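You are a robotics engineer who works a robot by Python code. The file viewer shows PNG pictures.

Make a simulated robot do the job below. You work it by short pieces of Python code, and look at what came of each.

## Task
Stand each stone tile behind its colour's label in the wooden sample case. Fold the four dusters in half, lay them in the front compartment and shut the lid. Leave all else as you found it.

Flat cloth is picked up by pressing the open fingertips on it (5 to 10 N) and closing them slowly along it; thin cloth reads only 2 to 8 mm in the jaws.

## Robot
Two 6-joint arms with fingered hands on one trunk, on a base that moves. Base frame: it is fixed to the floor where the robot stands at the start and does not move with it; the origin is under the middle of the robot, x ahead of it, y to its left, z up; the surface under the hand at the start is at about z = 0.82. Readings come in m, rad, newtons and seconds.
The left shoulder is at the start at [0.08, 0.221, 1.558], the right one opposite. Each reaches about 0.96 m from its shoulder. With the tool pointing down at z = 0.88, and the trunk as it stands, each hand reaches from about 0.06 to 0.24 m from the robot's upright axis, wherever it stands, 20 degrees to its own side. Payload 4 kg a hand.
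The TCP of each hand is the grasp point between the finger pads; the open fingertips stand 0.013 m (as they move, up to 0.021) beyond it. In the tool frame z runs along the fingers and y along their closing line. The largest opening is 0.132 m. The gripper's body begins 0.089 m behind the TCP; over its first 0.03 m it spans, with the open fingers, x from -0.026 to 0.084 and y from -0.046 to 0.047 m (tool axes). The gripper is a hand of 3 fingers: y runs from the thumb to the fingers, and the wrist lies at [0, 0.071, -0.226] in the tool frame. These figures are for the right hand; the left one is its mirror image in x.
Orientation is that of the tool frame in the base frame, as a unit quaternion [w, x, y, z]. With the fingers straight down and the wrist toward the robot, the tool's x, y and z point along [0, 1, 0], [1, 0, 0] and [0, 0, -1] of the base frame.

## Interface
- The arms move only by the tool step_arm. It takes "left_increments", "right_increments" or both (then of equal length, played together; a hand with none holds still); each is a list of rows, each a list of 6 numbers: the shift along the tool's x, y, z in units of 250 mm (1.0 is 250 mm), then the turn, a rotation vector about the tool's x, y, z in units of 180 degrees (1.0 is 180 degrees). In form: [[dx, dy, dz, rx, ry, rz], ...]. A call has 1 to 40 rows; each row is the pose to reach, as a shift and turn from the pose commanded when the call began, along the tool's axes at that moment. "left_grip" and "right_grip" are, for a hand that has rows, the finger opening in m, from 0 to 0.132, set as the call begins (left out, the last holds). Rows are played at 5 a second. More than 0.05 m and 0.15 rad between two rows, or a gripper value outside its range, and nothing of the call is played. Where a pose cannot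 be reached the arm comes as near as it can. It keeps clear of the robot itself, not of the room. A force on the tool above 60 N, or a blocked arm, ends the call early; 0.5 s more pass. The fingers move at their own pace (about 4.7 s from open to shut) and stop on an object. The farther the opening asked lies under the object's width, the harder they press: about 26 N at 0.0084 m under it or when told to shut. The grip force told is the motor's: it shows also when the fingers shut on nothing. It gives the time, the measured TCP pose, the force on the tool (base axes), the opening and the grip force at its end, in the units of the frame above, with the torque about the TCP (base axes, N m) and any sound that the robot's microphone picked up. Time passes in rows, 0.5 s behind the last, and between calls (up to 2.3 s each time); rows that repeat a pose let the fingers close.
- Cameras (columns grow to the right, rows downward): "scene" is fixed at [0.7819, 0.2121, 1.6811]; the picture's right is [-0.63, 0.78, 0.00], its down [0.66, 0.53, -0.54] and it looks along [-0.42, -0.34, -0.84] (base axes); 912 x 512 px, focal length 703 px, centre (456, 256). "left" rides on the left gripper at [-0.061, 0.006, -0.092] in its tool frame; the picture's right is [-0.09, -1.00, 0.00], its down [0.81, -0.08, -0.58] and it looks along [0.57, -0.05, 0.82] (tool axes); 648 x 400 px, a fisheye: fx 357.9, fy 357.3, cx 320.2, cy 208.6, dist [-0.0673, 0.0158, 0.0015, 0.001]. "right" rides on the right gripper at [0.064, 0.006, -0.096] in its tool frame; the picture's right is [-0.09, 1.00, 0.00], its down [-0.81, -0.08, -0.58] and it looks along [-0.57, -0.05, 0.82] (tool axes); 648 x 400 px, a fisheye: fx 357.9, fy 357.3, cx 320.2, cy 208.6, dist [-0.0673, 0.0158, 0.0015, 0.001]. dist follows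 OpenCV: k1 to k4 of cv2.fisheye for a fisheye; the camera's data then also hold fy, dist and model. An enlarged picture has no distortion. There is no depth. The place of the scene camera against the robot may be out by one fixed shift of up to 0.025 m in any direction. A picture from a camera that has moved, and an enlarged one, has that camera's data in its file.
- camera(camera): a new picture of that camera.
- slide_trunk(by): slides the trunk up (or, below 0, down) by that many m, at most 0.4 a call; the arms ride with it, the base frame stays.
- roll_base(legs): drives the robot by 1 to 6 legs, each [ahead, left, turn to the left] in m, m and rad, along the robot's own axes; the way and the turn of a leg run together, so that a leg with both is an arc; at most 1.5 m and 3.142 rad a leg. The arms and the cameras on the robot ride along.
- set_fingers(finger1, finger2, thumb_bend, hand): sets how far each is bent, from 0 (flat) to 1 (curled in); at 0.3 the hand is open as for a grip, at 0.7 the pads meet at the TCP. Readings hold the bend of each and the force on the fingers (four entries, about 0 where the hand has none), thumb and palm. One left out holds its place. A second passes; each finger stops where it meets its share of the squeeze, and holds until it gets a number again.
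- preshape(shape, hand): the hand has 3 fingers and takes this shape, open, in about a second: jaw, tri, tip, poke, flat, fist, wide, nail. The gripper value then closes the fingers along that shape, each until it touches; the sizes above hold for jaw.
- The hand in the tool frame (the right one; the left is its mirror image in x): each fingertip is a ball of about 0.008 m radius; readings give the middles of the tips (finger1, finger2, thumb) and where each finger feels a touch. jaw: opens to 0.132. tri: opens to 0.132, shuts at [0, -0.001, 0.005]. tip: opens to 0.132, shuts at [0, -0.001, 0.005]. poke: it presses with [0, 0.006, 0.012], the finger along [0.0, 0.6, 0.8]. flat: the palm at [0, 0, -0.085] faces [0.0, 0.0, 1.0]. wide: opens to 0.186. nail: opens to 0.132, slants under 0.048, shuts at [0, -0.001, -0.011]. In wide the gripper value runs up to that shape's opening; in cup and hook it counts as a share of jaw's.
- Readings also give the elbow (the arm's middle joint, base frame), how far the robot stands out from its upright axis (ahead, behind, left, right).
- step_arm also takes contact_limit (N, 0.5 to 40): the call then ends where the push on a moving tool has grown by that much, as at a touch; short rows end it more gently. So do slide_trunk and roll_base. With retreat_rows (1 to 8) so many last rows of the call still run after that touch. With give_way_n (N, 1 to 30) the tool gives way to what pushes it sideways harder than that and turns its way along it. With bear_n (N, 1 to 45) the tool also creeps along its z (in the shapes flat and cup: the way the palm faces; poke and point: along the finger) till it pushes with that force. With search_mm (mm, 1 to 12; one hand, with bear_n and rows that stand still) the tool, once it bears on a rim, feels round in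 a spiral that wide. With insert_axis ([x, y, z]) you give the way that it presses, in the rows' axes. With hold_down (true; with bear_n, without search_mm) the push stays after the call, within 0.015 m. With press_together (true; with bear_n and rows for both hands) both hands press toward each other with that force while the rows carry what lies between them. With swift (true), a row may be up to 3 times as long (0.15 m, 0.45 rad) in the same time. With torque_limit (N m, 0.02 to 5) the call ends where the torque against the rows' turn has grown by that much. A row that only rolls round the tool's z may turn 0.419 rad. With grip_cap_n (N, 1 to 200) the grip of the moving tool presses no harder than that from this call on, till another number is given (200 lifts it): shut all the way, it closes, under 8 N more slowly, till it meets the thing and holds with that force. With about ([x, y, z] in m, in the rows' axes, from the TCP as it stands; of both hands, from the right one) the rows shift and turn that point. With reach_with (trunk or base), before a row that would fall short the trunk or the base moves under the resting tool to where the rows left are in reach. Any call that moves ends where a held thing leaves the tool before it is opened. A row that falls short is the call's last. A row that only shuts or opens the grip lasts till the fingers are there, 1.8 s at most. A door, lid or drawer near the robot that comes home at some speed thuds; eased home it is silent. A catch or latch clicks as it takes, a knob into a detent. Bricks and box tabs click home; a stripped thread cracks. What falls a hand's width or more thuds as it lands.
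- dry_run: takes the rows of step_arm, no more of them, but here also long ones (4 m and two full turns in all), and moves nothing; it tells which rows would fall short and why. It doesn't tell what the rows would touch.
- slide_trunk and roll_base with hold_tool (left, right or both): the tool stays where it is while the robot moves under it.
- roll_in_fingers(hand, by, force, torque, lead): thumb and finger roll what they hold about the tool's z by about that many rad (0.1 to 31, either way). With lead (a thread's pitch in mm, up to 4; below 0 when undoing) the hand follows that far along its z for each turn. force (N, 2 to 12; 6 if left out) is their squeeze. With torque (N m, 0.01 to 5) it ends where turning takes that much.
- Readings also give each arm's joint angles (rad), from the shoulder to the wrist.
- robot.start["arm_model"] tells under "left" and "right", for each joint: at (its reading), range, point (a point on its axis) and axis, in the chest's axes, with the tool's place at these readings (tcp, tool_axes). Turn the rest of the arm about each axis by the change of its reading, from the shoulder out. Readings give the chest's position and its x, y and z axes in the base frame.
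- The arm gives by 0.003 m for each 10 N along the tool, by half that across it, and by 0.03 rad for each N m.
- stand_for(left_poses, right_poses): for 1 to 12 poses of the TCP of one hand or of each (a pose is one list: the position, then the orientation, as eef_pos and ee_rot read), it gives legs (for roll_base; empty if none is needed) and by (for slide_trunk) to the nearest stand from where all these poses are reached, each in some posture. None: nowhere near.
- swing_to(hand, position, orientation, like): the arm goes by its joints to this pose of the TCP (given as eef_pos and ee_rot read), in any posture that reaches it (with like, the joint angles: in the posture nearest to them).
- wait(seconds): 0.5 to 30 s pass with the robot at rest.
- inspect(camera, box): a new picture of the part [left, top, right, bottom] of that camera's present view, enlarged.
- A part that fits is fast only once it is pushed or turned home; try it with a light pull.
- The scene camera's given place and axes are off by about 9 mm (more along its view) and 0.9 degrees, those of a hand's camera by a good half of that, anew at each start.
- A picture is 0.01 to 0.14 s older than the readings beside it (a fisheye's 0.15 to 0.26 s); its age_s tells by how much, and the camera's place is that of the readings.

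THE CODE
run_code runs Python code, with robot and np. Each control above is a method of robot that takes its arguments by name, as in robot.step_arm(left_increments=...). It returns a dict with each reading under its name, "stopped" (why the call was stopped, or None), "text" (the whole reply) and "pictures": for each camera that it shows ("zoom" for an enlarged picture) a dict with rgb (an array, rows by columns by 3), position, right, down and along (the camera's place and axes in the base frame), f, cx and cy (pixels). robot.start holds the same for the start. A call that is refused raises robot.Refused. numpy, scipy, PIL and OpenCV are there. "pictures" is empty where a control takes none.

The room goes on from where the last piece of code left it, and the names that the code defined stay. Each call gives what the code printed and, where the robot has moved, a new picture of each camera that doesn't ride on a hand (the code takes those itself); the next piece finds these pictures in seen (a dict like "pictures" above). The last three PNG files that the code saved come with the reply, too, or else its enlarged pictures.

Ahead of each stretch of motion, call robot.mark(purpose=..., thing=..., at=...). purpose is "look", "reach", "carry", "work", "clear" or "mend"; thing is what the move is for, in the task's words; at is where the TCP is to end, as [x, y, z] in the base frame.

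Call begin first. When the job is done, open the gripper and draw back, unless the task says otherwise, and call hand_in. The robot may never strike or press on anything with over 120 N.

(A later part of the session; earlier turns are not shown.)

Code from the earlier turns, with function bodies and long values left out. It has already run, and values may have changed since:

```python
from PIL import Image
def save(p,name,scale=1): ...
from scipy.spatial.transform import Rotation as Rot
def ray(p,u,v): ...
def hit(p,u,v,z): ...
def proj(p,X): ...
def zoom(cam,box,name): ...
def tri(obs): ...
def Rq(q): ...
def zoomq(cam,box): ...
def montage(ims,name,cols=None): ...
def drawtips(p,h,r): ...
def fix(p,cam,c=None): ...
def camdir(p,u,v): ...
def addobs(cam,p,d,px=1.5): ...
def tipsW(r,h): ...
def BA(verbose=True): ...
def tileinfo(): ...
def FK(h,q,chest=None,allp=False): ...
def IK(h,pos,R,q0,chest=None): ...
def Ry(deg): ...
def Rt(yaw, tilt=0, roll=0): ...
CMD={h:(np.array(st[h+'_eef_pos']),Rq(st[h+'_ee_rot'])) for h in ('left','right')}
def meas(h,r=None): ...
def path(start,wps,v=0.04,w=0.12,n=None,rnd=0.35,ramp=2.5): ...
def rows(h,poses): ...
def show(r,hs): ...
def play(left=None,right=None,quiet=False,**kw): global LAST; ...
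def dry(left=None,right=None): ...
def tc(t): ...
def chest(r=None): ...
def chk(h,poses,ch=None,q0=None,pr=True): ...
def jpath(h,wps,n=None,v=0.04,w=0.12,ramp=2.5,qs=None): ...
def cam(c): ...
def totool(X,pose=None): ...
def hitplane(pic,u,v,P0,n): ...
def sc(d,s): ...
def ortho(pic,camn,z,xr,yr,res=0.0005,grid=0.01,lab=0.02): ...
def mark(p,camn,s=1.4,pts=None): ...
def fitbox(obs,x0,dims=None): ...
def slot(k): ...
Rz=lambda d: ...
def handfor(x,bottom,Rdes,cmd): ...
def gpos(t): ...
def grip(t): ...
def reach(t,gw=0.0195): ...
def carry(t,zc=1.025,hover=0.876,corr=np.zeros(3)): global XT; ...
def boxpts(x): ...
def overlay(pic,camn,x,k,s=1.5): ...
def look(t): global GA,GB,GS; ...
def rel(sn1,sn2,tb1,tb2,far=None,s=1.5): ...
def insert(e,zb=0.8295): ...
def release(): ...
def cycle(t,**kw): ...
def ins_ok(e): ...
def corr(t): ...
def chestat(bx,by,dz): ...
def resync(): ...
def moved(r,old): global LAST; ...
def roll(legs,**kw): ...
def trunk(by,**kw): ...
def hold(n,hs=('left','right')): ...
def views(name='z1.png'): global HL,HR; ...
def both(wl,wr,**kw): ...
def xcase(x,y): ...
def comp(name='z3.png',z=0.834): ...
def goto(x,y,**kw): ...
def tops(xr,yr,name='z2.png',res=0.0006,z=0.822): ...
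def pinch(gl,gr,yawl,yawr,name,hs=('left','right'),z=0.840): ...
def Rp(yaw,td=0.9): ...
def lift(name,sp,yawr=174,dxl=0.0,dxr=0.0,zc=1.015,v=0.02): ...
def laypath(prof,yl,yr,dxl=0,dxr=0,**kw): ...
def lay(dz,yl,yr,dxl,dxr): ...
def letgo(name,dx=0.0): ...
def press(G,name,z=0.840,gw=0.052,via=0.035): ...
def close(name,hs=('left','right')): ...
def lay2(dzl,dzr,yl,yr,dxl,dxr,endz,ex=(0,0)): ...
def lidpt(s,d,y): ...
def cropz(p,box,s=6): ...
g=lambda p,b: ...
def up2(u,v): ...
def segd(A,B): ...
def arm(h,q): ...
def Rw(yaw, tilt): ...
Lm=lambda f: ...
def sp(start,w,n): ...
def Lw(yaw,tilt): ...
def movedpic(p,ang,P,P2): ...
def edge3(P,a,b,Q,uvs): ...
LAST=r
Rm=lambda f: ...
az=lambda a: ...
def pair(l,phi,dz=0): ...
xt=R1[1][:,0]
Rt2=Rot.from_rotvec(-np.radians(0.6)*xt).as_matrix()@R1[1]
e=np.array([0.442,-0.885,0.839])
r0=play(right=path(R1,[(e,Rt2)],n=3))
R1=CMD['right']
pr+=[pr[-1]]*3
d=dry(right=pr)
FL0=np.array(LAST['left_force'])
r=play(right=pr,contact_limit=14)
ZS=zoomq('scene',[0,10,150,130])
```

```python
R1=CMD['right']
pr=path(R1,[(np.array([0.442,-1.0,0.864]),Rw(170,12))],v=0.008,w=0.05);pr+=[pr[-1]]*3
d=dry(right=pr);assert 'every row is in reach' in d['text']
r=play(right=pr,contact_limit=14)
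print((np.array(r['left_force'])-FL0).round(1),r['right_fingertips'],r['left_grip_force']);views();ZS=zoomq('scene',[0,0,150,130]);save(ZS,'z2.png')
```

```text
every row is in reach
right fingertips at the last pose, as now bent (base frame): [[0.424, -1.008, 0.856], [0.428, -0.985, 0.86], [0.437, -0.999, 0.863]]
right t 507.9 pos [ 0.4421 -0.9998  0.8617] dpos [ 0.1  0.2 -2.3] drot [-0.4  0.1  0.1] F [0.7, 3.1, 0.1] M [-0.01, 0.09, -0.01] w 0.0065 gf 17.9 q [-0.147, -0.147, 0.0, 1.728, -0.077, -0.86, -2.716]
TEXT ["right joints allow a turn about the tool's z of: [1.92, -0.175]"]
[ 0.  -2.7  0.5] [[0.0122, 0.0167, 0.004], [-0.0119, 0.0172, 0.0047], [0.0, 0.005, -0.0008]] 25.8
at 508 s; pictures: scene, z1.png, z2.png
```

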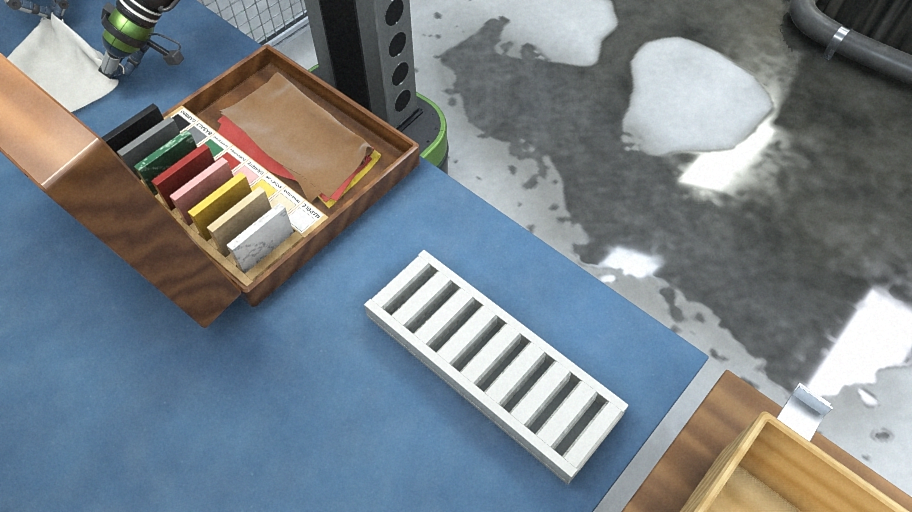

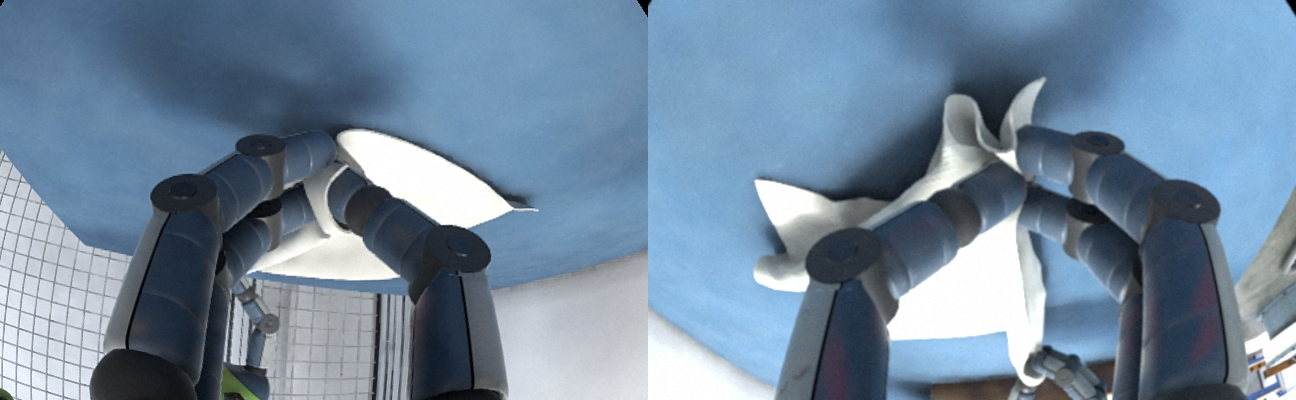

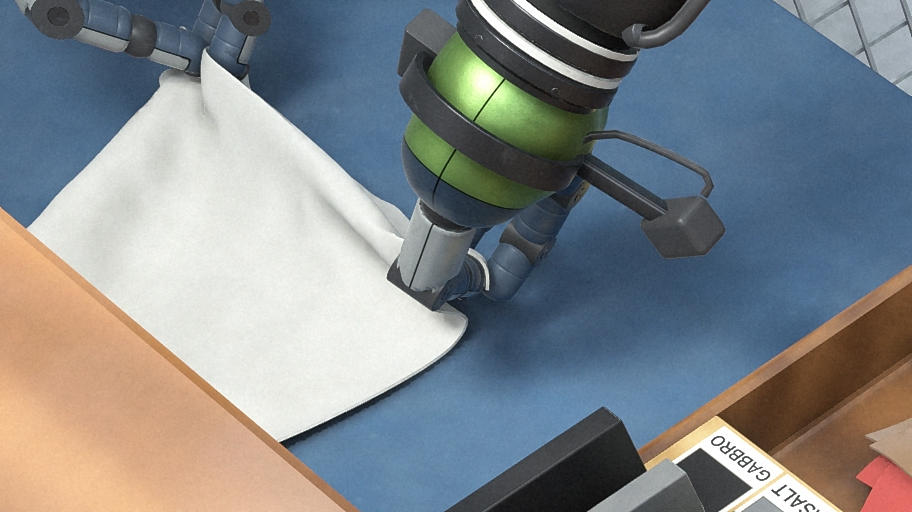

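```python
L1=CMD['left'];R1=CMD['right']
pl,pr=both([(np.array([0.378,-0.792,0.846]),Lw(190,22))],[(np.array([0.402,-0.997,0.842]),Rw(170,6))],v=0.012,w=0.05)
d=dry(pl,pr);assert 'every row is in reach' in d['text']
robot.mark(purpose='mend',thing='white duster, laid flat',at=[0.402,-0.997,0.842])
r=play(pl,pr)
views();ZS=zoomq('scene',[0,0,180,130]);save(ZS,'z2.png')
```

```text
every row is in reach
left fingertips at the last pose, as now bent (base frame): [[0.375, -0.784, 0.837], [0.378, -0.806, 0.846], [0.384, -0.793, 0.843]]
right fingertips at the last pose, as now bent (base frame): [[0.383, -1.005, 0.835], [0.388, -0.982, 0.837], [0.397, -0.996, 0.841]]
left t 509.9 pos [ 0.3786 -0.7937  0.8471] dpos [ 0.6 -1.7  1.1] drot [-0.3 -0.1  0.1] F [1.8, -4.2, -0.8] M [0.17, 0.05, 0.05] w 0.0 gf 25.9 q [-0.318, -0.293, 0.0, 1.773, -0.072, -0.696, -2.471]
right t 509.9 pos [ 0.4024 -0.9976  0.8402] dpos [ 0.4 -0.6 -1.8] drot [-0.2 -0.  -0.2] F [0.4, 1.1, 0.5] M [0.09, 0.08, 0.01] w 0.0065 gf 17.9 q [-0.248, -0.22, 0.0, 1.74, -0.264, -0.853, -2.573]
TEXT ["left joints allow a turn about the tool's z of: [0.175, -2.269]", "right joints allow a turn about the tool's z of: [1.92, -0.175]"]
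at 510 s; pictures: scene, z1.png, z2.png
```

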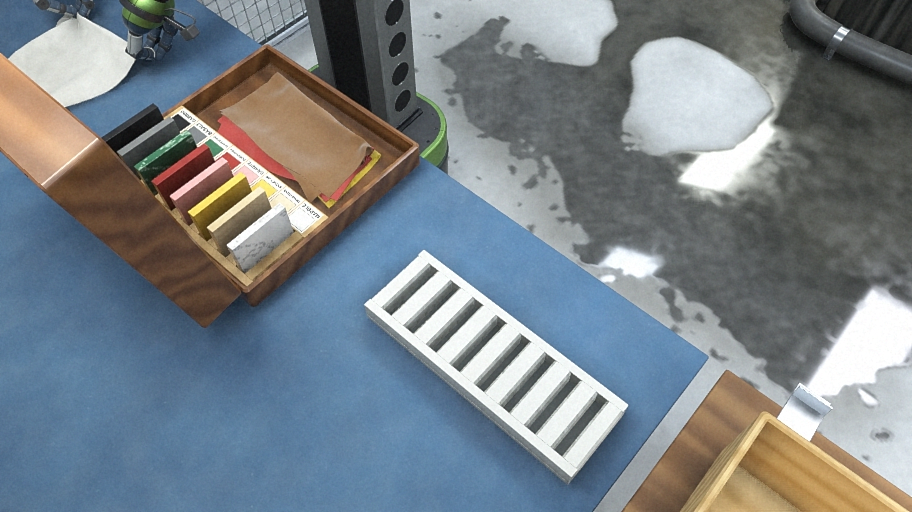

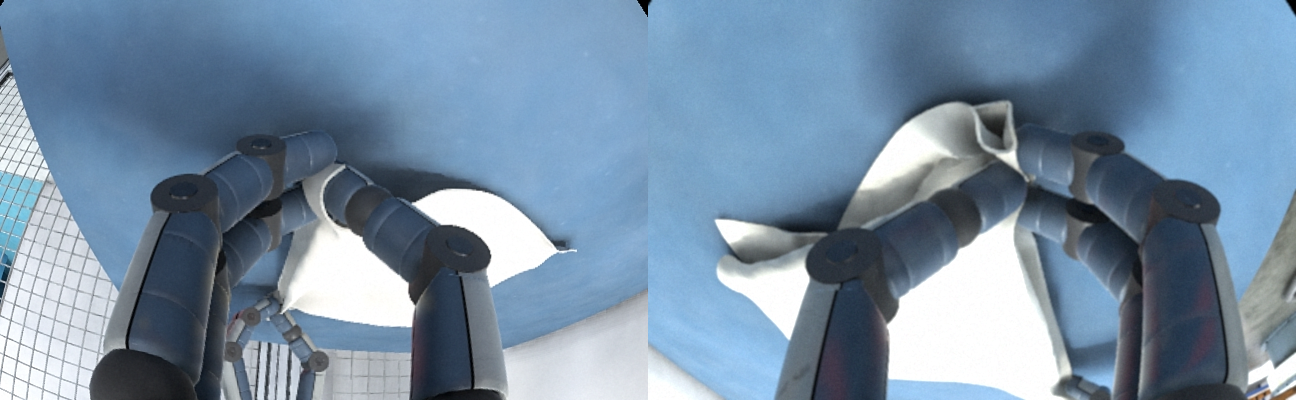

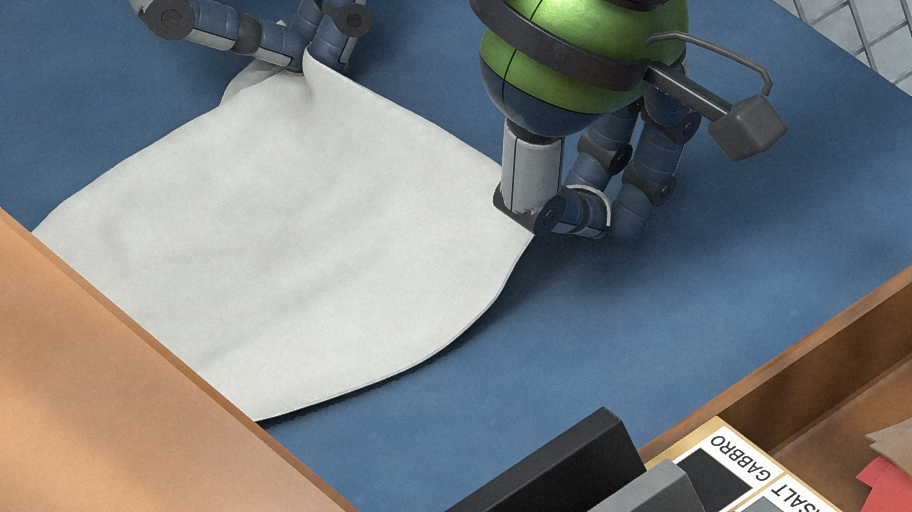

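```python
L1=CMD['left'];R1=CMD['right']
wl=[(np.array([0.45,-0.785,0.93]),Lw(188,22)),(np.array([0.545,-0.778,1.04]),Lw(186,22)),(np.array([0.575,-0.775,1.105]),Lw(185,22))]
wr=[(np.array([0.465,-0.987,0.915]),Rw(171,6)),(np.array([0.55,-0.977,1.015]),Rw(173,6)),(np.array([0.575,-0.974,1.075]),Rw(174,6))]
pl=sp(L1,wl,14);pr=sp(R1,wr,14);print(np.round([np.linalg.norm(a[0]-b[0]) for a,b in zip(pl,pr)],3))
d=dry(pl,pr);assert 'every row is in reach' in d['text']
robot.mark(purpose='mend',thing='white duster, hung out flat',at=[float(v) for v in pr[-1][0]])
r=play(pl+[pl[-1]]*2,pr+[pr[-1]]*2)
views();ZS=zoomq('scene',[0,0,180,130]);save(ZS,'z2.png')
```

```text
[0.206 0.206 0.205 0.204 0.203 0.202 0.202 0.201 0.201 0.201 0.201 0.201
 0.201 0.201]
every row is in reach
left fingertips at the last pose, as now bent (base frame): [[0.573, -0.766, 1.096], [0.574, -0.789, 1.104], [0.582, -0.776, 1.102]]
right fingertips at the last pose, as now bent (base frame): [[0.557, -0.983, 1.068], [0.559, -0.959, 1.07], [0.57, -0.973, 1.074]]
left t 513.2 pos [ 0.5751 -0.7753  1.1049] dpos [ 0.1 -0.3 -0.1] drot [-0.3  0.2 -0. ] F [1.2, -3.2, -1.9] M [0.1, -0.04, 0.03] w 0.0 gf 25.5 q [-0.129, 0.325, 0.0, 1.855, 0.152, -1.41, -2.749]
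right t 513.2 pos [ 0.5754 -0.9736  1.0727] dpos [ 0.4  0.4 -2.3] drot [-0.1  0.2 -0. ] F [0.3, 0.5, -0.5] M [0.05, 0.03, 0.02] w 0.0065 gf 18.0 q [-0.195, 0.326, 0.0, 1.798, -0.12, -1.429, -2.826]
TEXT ["left joints allow a turn about the tool's z of: [0.175, -1.222]", "right joints allow a turn about the tool's z of: [1.222, -0.175]"]
at 515 s; pictures: scene, z1.png, z2.png
```

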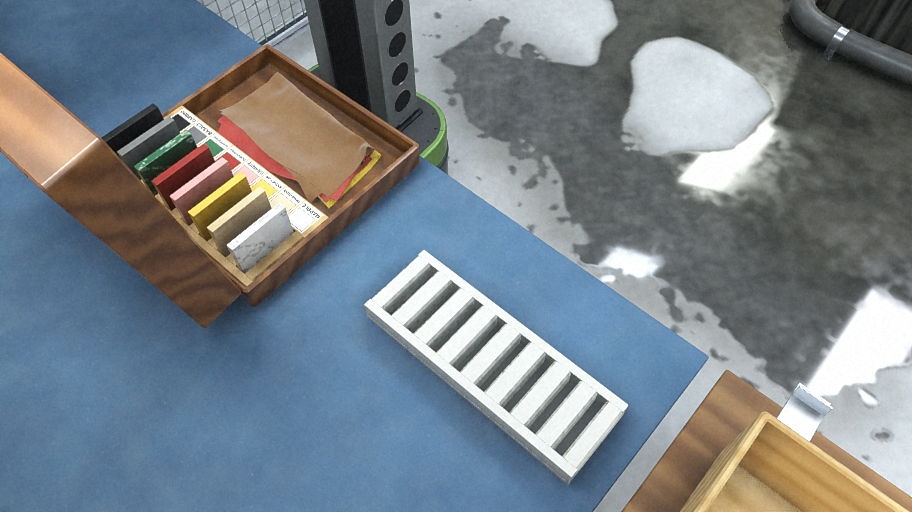

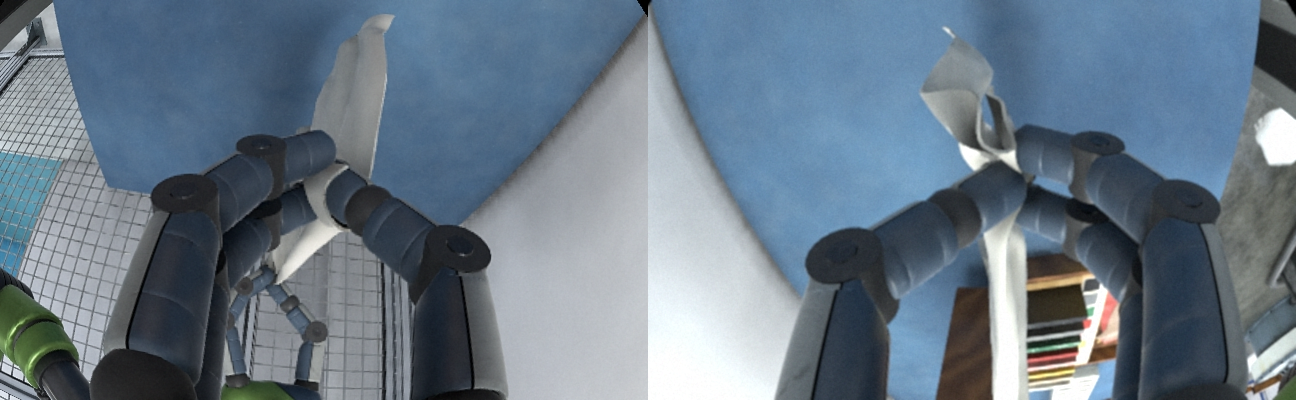

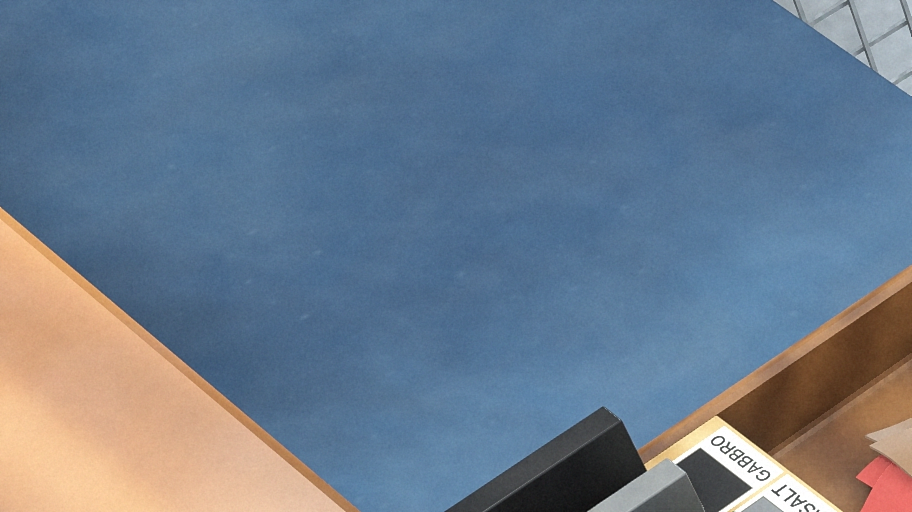

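```python
L1=CMD['left'];R1=CMD['right']
wl=[(np.array([0.565,-0.772,1.045]),Lw(185,22)),(np.array([0.495,-0.77,0.972]),Lw(186,20)),(np.array([0.425,-0.77,0.905]),Lw(187,18)),(np.array([0.35,-0.77,0.846]),Lw(188,16))]
wr=[(np.array([0.567,-0.971,1.013]),Rw(174,6)),(np.array([0.503,-0.969,0.948]),Rw(173,6)),(np.array([0.44,-0.969,0.89]),Rw(172,6)),(np.array([0.378,-0.969,0.846]),Rw(171,6))]
pl=sp(L1,wl,19);pr=sp(R1,wr,19)
d=dry(pl,pr);assert 'every row is in reach' in d['text']
robot.mark(purpose='mend',thing='white duster, laid flat',at=[float(v) for v in pr[-1][0]])
r=play(pl,pr)
views();ZS=zoomq('scene',[0,0,200,140]);save(ZS,'z2.png')
```

```text
every row is in reach
left fingertips at the last pose, as now bent (base frame): [[0.347, -0.761, 0.838], [0.349, -0.784, 0.844], [0.356, -0.771, 0.843]]
right fingertips at the last pose, as now bent (base frame): [[0.36, -0.978, 0.839], [0.363, -0.954, 0.841], [0.373, -0.968, 0.845]]
left t 522.8 pos [ 0.3502 -0.771   0.8472] dpos [ 0.2 -1.   1.2] drot [-0.2  0.   0. ] F [1.8, -3.3, -0.6] M [0.17, 0.05, 0.08] w 0.0 gf 26.0 q [-0.333, -0.353, 0.0, 1.845, -0.147, -0.757, -2.499]
right t 522.8 pos [ 0.3783 -0.9693  0.8442] dpos [ 0.3 -0.3 -1.8] drot [ 0.  -0.   0.1] F [0.2, 0.7, -0.2] M [0.02, 0.03, 0.0] w 0.0057 gf 18.1 q [-0.358, -0.26, 0.0, 1.785, -0.326, -0.887, -2.461]
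TEXT ["left joints allow a turn about the tool's z of: [0.175, -1.92]", "right joints allow a turn about the tool's z of: [1.745, -0.349]"]
at 524 s; pictures: scene, z1.png, z2.png
```

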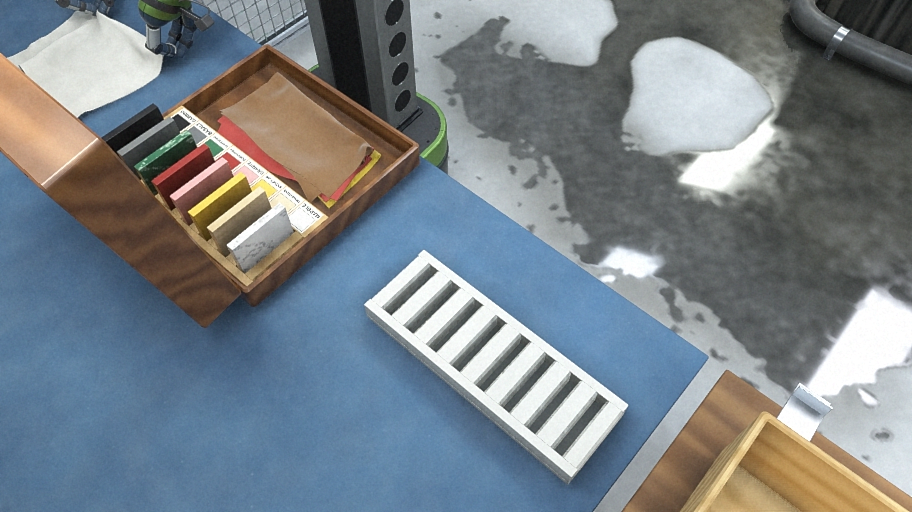

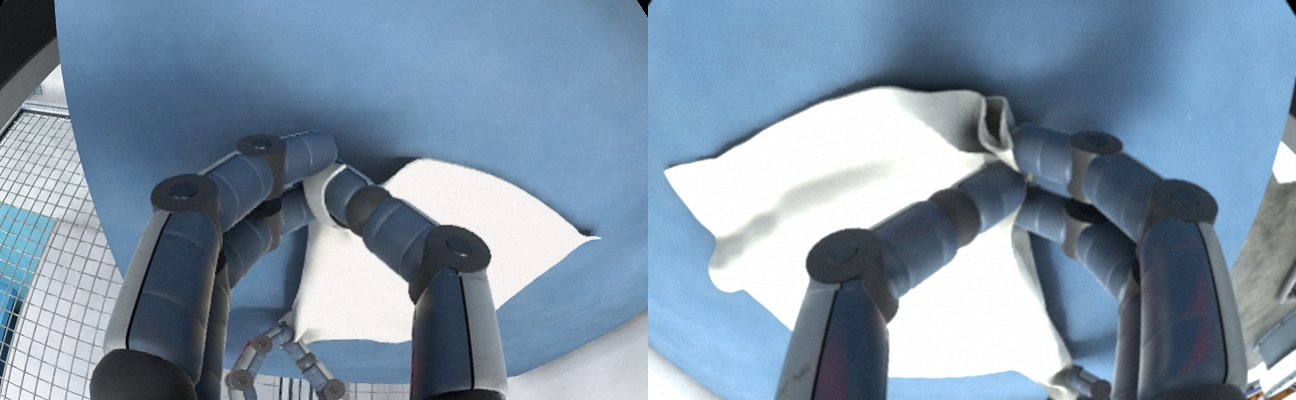

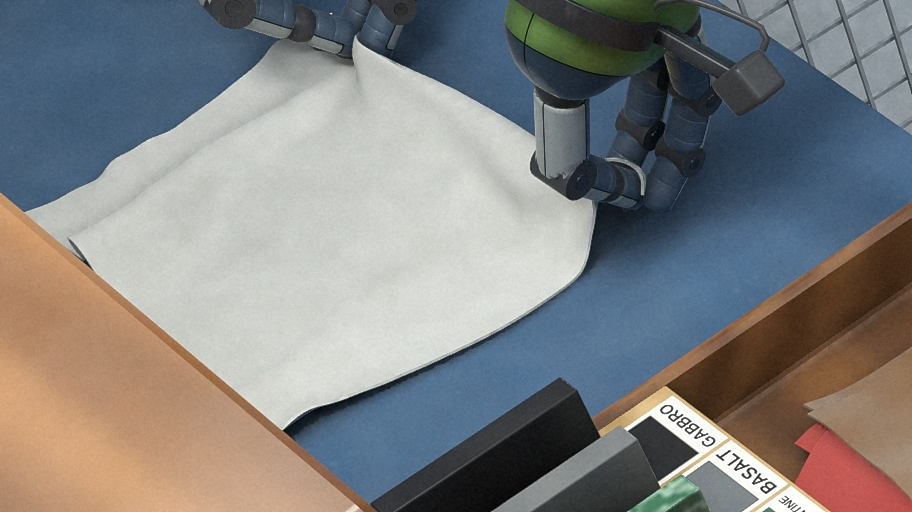

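```python
L1=CMD['left'];R1=CMD['right']
o=[np.array(v) for v in ([-0.002,0,0.0],[-0.005,0,0.002],[-0.008,0,0.006],[-0.009,0,0.014])]
al=[(L1[0]+d_,L1[1]) for d_ in o];ar=[(R1[0]+d_,R1[1]) for d_ in o]
RLp=Rp(-177,-0.2);RRp=Rp(174,-0.4)
pl=al+sp(al[-1],[(L1[0]+[0.015,0,0.06],Lw(186,10)),(np.array([0.46,-0.775,0.915]),RLp)],8)
pr=ar+sp(ar[-1],[(R1[0]+[0.012,0,0.06],Rw(172,4)),(np.array([0.46,-0.96,0.915]),RRp)],8)
d=dry(pl,pr);assert 'every row is in reach' in d['text']
robot.mark(purpose='reach',thing='white duster',at=[0.46,-0.96,0.835])
r=play(pl,pr,left_grip=0.052,right_grip=0.052,grip_cap_n=200)
views();tops((0.28,0.64),(-1.06,-0.68),'z2.png',res=0.0006);ZS=zoomq('scene',[0,0,200,140]);save(ZS,'z3.png')
```

```text
every row is in reach
left fingertips at the last pose, as now bent (base frame): [[0.458, -0.764, 0.91], [0.458, -0.788, 0.91], [0.465, -0.775, 0.911]]
right fingertips at the last pose, as now bent (base frame): [[0.442, -0.97, 0.909], [0.446, -0.946, 0.909], [0.455, -0.959, 0.913]]
left t 527.2 pos [ 0.46   -0.7758  0.9153] dpos [-0.  -0.8  0.3] drot [-0.1  0.1 -0. ] F [1.3, -2.1, -0.1] M [0.14, 0.0, 0.14] w 0.0521 gf 0.1 q [-0.386, -0.019, 0.0, 1.768, -0.307, -1.112, -2.66]
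right t 527.2 pos [ 0.4604 -0.9601  0.9129] dpos [ 0.4 -0.1 -2.1] drot [-0.1 -0.  -0.2] F [-0.5, -0.8, -0.6] M [0.1, -0.1, 0.03] w 0.0516 gf 0.1 q [-0.354, -0.035, 0.0, 1.777, -0.333, -1.112, -2.627]
TEXT ["left joints allow a turn about the tool's z of: [0.175, -1.571]", "right joints allow a turn about the tool's z of: [1.571, -0.175]"]
at 527 s; pictures: scene, z1.png, z2.png, z3.png
```

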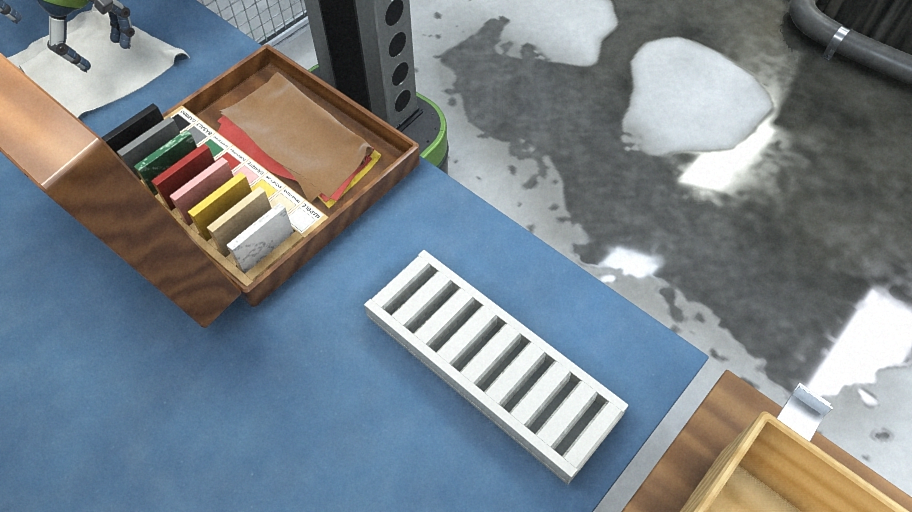

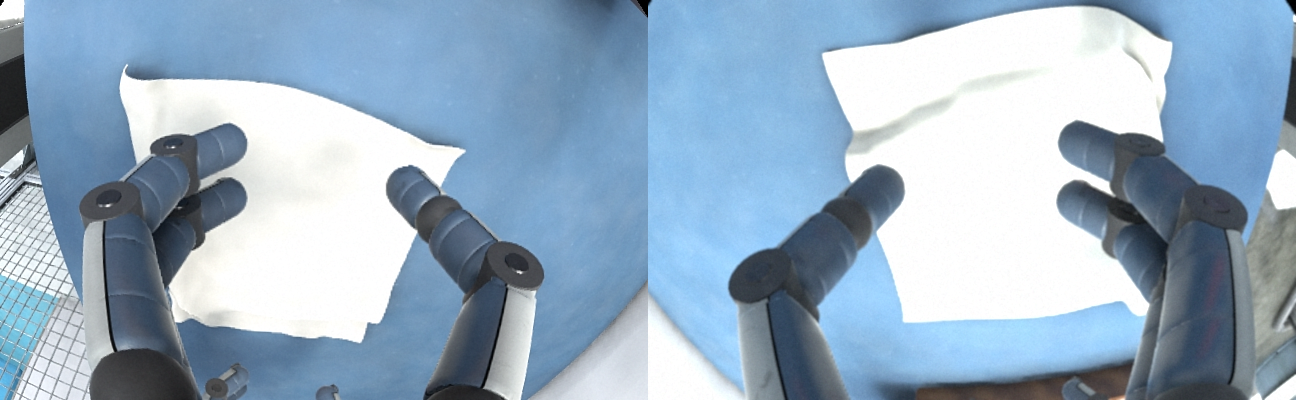

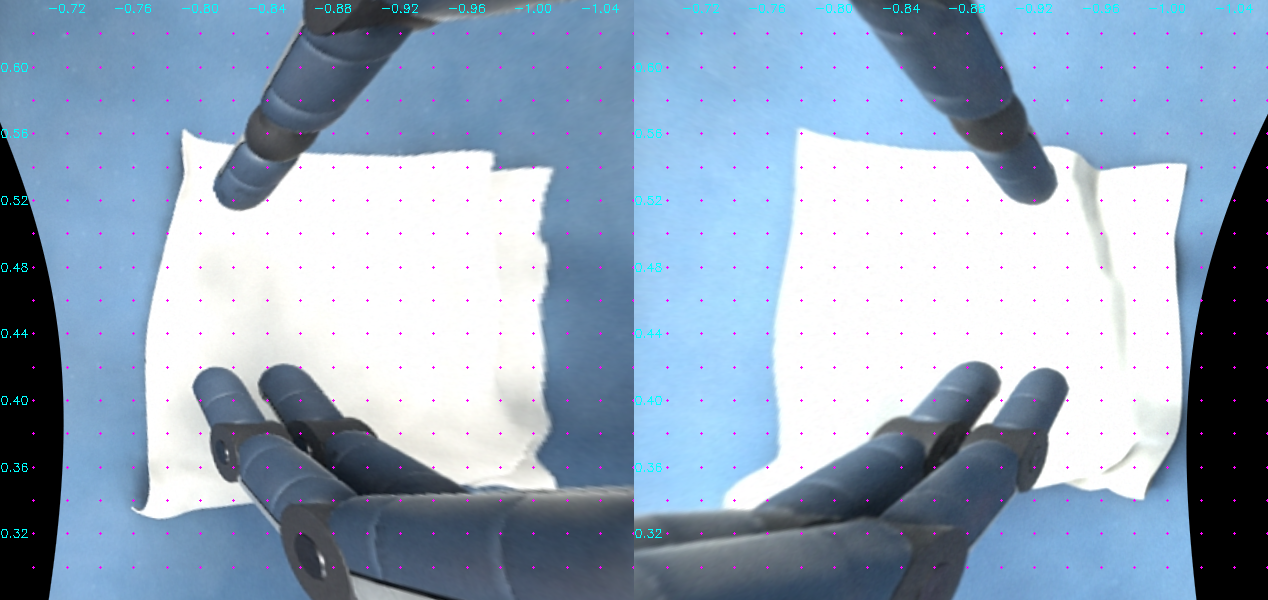

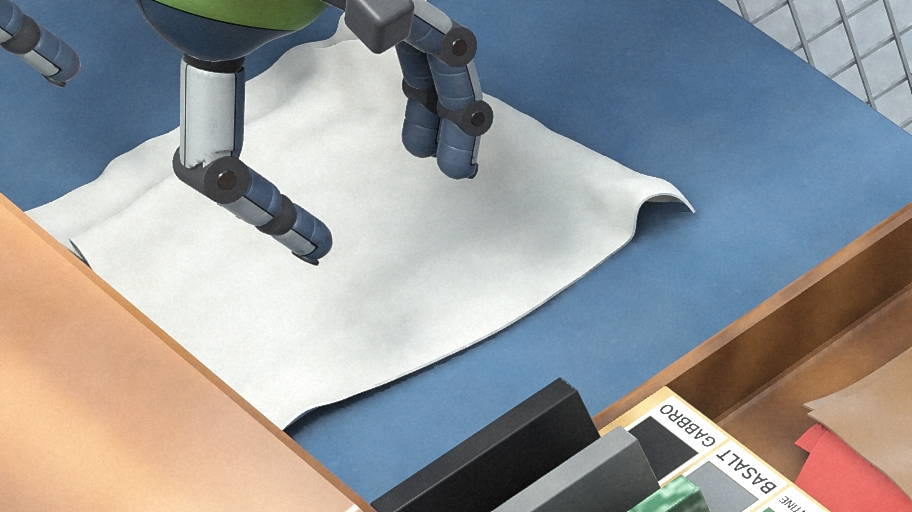

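```python
ZA=zoomq('right',[420,0,560,140]);ZB=zoomq('left',[140,260,260,360])
def enh(p):
    a=np.asarray(p['rgb']).astype(float)/255;return (np.clip(a,0,1)**2.6*255).astype(np.uint8)
Image.fromarray(np.hstack([enh(ZA),enh(ZB)])).save('z1.png')
ZS=zoomq('scene',[40,0,120,40]);save(ZS,'z2.png')
```

```text
at 527 s; pictures: z1.png, z2.png
```

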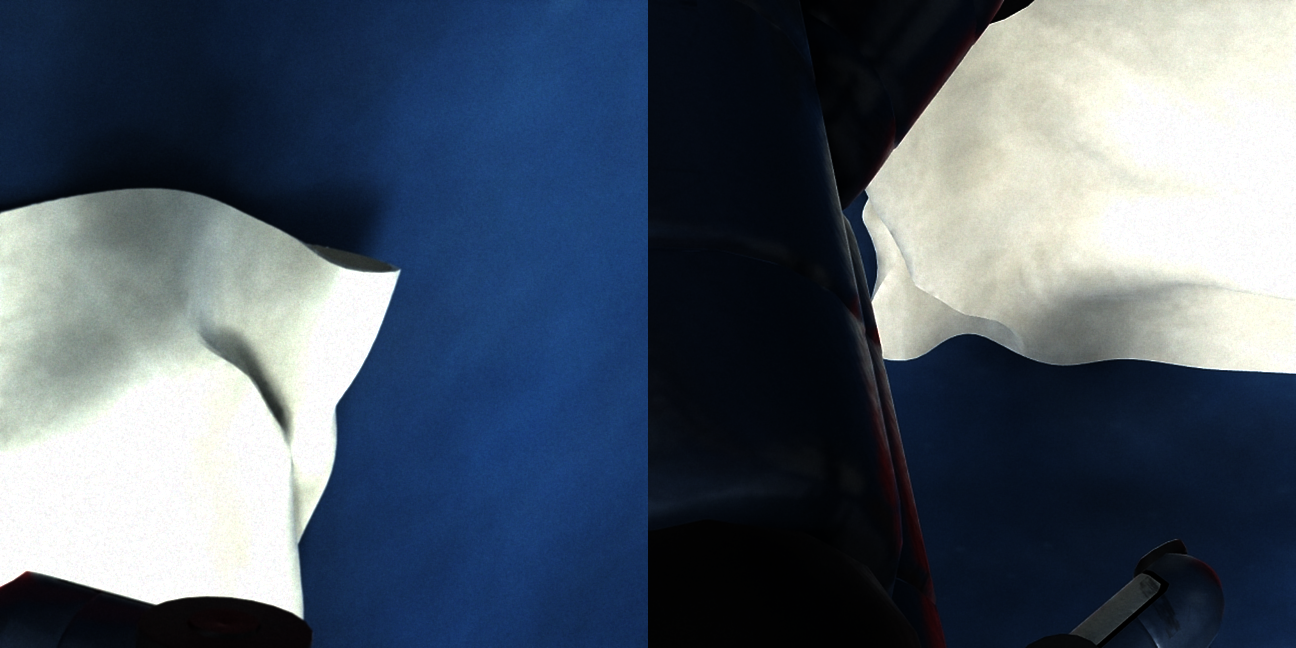

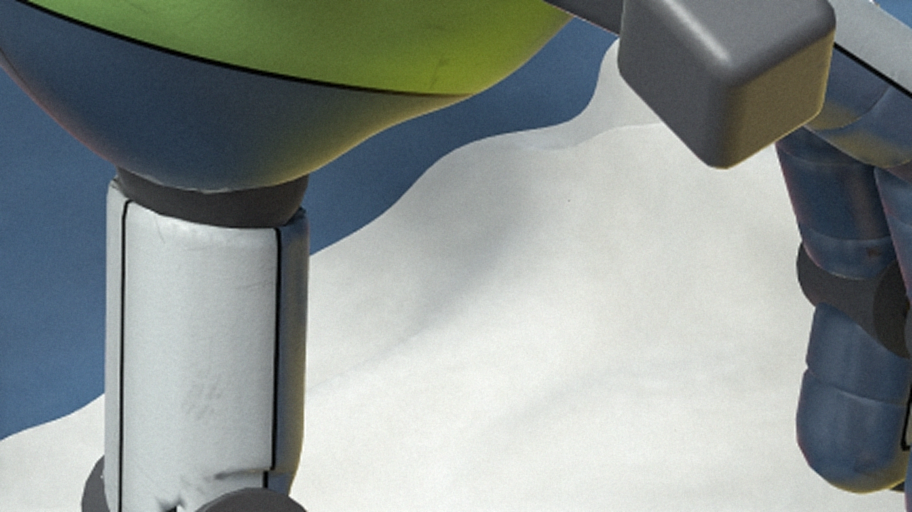

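```python
r=press({'left':((0.437,-0.799),Rp(180,0.2)),'right':((0.426,-0.977),Rp(174,0.2))},'white duster',z=0.841,gw=0.050,via=0.03)
print(r['left_finger forces'],r['right_finger forces']);views()
```

```text
every row is in reach
left fingertips at the last pose, as now bent (base frame): [[0.403, -0.788, 0.837], [0.403, -0.812, 0.837], [0.472, -0.8, 0.837]]
right fingertips at the last pose, as now bent (base frame): [[0.391, -0.986, 0.833], [0.394, -0.962, 0.834], [0.461, -0.981, 0.835]]
left t 528.8 pos [ 0.4372 -0.8006  0.8421] dpos [ 0.2 -1.6  1.1] drot [-0.2  0.2 -0.2] F [1.8, -2.5, 0.6] M [0.22, 0.11, 0.16] w 0.0497 gf 0.1 q [-0.459, -0.04, 0.0, 1.578, -0.351, -0.927, -2.564]
right t 528.8 pos [ 0.4266 -0.9775  0.8391] dpos [ 0.6 -0.5 -1.9] drot [-0.1  0.  -0.2] F [-0.3, -0.3, 0.2] M [0.05, -0.05, 0.02] w 0.05 gf 0.2 q [-0.337, -0.119, 0.0, 1.649, -0.358, -0.92, -2.566]
TEXT ["left joints allow a turn about the tool's z of: [0.175, -1.92]", "right joints allow a turn about the tool's z of: [1.92, -0.175]"]
left t 530.1 pos [ 0.4373 -0.8006  0.8347] dpos [0. 0. 0.] drot [0. 0. 0.] F [0.7, -1.5, 7.6] M [0.27, 0.07, 0.16] w 0.0502 gf 0.0 q [-0.457, -0.035, 0.0, 1.548, -0.36, -0.901, -2.553]
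right t 530.1 pos [ 0.426  -0.9776  0.8349] dpos [0. 0. 0.] drot [0. 0. 0.] F [-1.1, -1.6, 8.5] M [0.05, 0.01, 0.04] w 0.0505 gf 0.0 q [-0.337, -0.115, 0.0, 1.632, -0.363, -0.904, -2.56]
TEXT ["left joints allow a turn about the tool's z of: [0.175, -2.094]", "right joints allow a turn about the tool's z of: [1.92, -0.175]"]
left dF [-1.1  1.   7. ] dM [ 0.05 -0.04  0.  ] tips z [0.83   0.8291 0.8304] tilt [-0.16 -0.32]
right dF [-0.8 -1.3  8.3] dM [0.   0.06 0.02] tips z [0.83   0.8298 0.831 ] tilt [-0.25 -0.07]
[0.0, 0.1, 0.0, 0.0, 0.0, 0.0] [0.0, 0.0, 0.1, 0.0, 0.0, 0.1]
at 530 s; pictures: scene, z1.png
```

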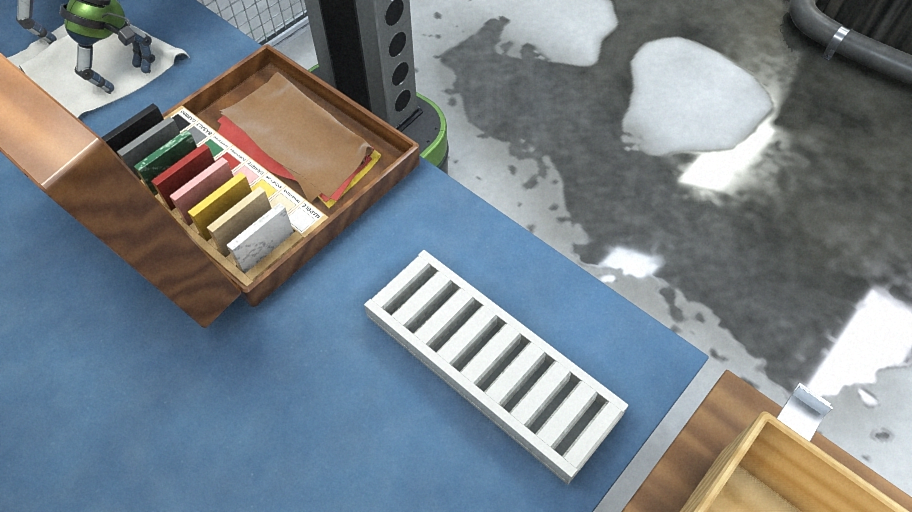

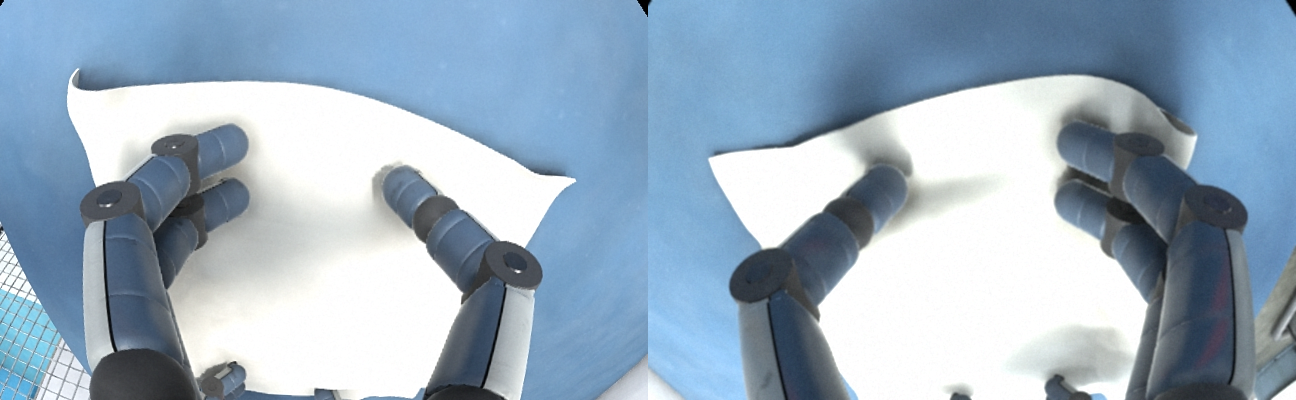

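```python
r=close('white duster')
print(r['text'])
views()
```

```text
left t 532.2 pos [ 0.4379 -0.8009  0.834 ] dpos [0. 0. 0.] drot [0. 0. 0.] F [1.0, -2.3, 5.9] M [0.2, 0.04, 0.13] w 0.0092 gf 0.0 q [-0.457, -0.037, 0.0, 1.55, -0.358, -0.901, -2.552]
right t 532.2 pos [ 0.4278 -0.9775  0.8348] dpos [0. 0. 0.] drot [0. 0. 0.] F [0.0, -0.2, -0.7] M [0.04, -0.01, 0.01] w 0.0219 gf 26.0 q [-0.337, -0.113, 0.0, 1.632, -0.36, -0.906, -2.562]
STOPPED stopped in row 1 (left hand): the held thing left the tool; the commanded pose is now the measured one
TEXT ["left joints allow a turn about the tool's z of: [0.175, -2.094]", "right joints allow a turn about the tool's z of: [1.92, -0.175]", 'stopped in row 1 (left hand): the held thing left the tool; the commanded pose is now the measured one']
[[[-0.0122, 0.0126, 0.0041], [0.0111, 0.0099, 0.0056], [0.0003, -0.0107, 0.0034]], [[0.0119, 0.0133, 0.0012], [-0.0116, 0.0036, 0.0004], [0.0001, -0.0075, -0.003]]]
time: 532.2
left_eef_pos: [0.4379, -0.8009, 0.834]
left_ee_rot: [-0.004, -0.706, 0.708, -0.001]
left_force: [1.0, -2.3, 5.9]
left_moment: [0.2, 0.04, 0.13]
left_grip_width: 0.0092
left_grip_force: 0.0
left_shape: jaw
left_bend: [0.68, 0.69, 0.68]
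left_finger forces: [0.0, 0.1, 0.0, 0.0, 0.1, 0.0]
left_fingertips: [[-0.0122, 0.0126, 0.0041], [0.0111, 0.0099, 0.0056], [0.0003, -0.0107, 0.0034]]
left_joint angles: [-0.457, -0.037, 0.0, 1.55, -0.358, -0.901, -2.552]
left_elbow: [0.062, -0.65, 1.118]
right_eef_pos: [0.4278, -0.9775, 0.8348]
right_ee_rot: [-0.002, -0.668, 0.744, 0.001]
right_force: [0.0, -0.2, -0.7]
right_moment: [0.04, -0.01, 0.01]
right_grip_width: 0.0219
right_grip_force: 26.0
right_shape: jaw
right_bend: [0.69, 0.73, 0.65]
right_finger forces: [0.0, 0.0, 0.0, 0.0, 0.0, 0.1]
right_fingertips: [[0.0119, 0.0133, 0.0012], [-0.0116, 0.0036, 0.0004], [0.0001, -0.0075, -0.003]]
right_joint angles: [-0.337, -0.113, 0.0, 1.632, -0.36, -0.906, -2.562]
right_elbow: [0.037, -1.083, 1.118]
left joints allow a turn about the tool's z of: [0.175, -2.094]
right joints allow a turn about the tool's z of: [1.92, -0.175]
trunk travel left (down, up): [-0.747, 0.093]
robot x, y, heading: [-0.0363, -0.8615, -0.002]
stands out: [0.54, 0.29, 0.32, 0.31]
chest position: [-0.037, -0.8608, 1.4943]
chest axes: [[1.0, 0.0037, -0.0014], [-0.0037, 1.0, 0.0002], [0.0014, -0.0002, 1.0]]
stopped in row 1 (left hand): the held thing left the tool; the commanded pose is now the measured one
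at 533 s; pictures: scene, z1.png
```

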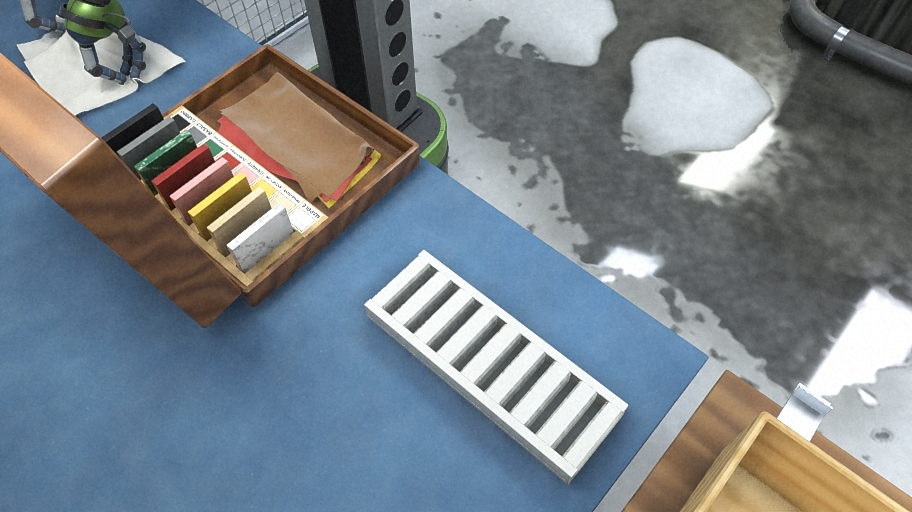

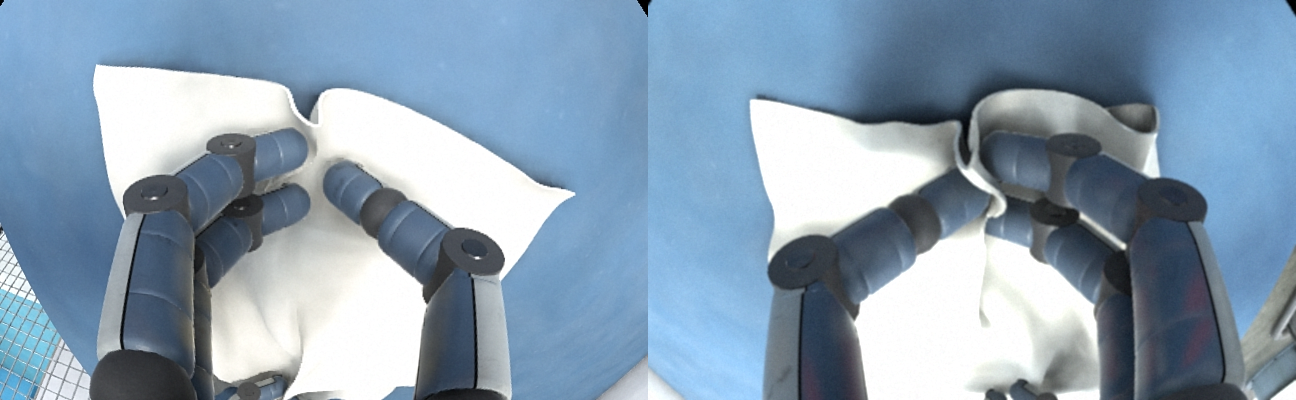

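```python
a=zoomq('left',[220,60,440,260]);b=zoomq('right',[220,60,440,260]);montage([a,b],'z2.png')
save(zoomq('scene',[0,0,220,130]),'z3.png')
```

```text
at 533 s; pictures: z2.png, z3.png
```

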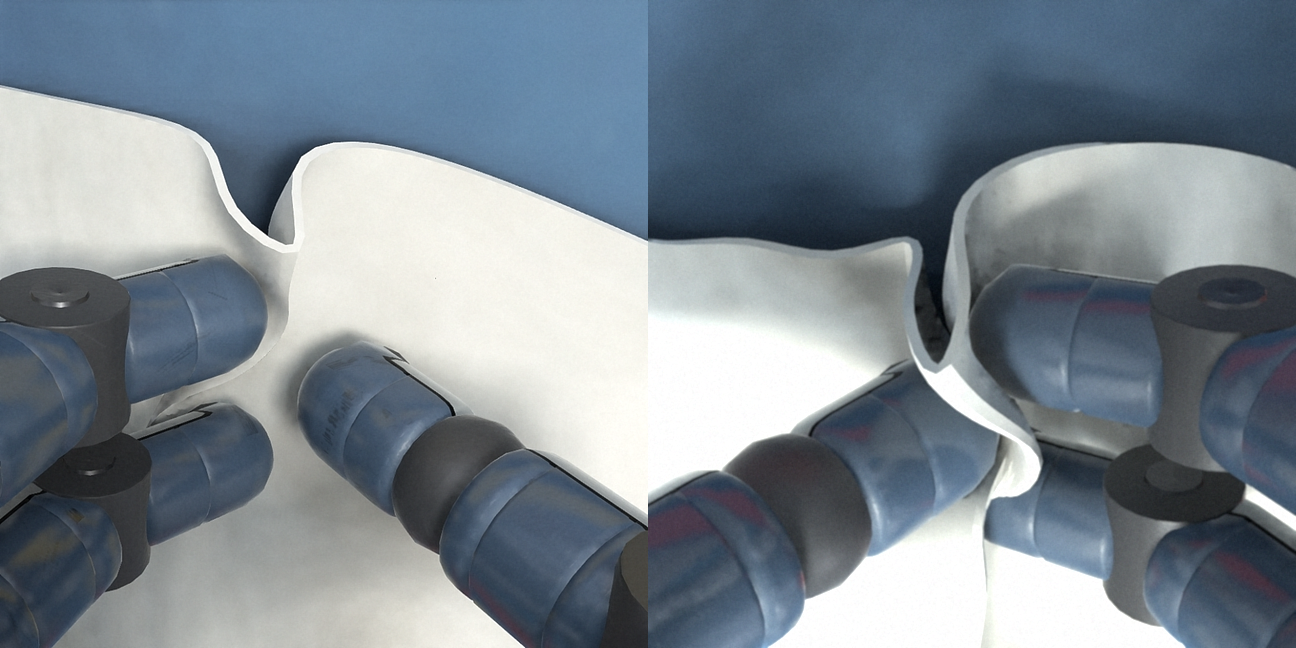

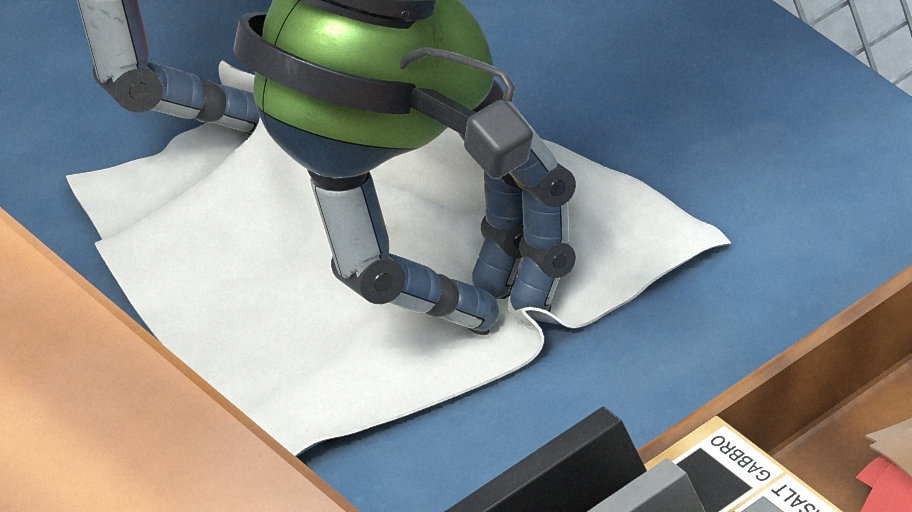

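```python
views()
tops((0.28,0.60),(-1.06,-0.72),'z2.png',res=0.0005)
import inspect as _i
```

```text
at 533 s; pictures: z1.png, z2.png
```

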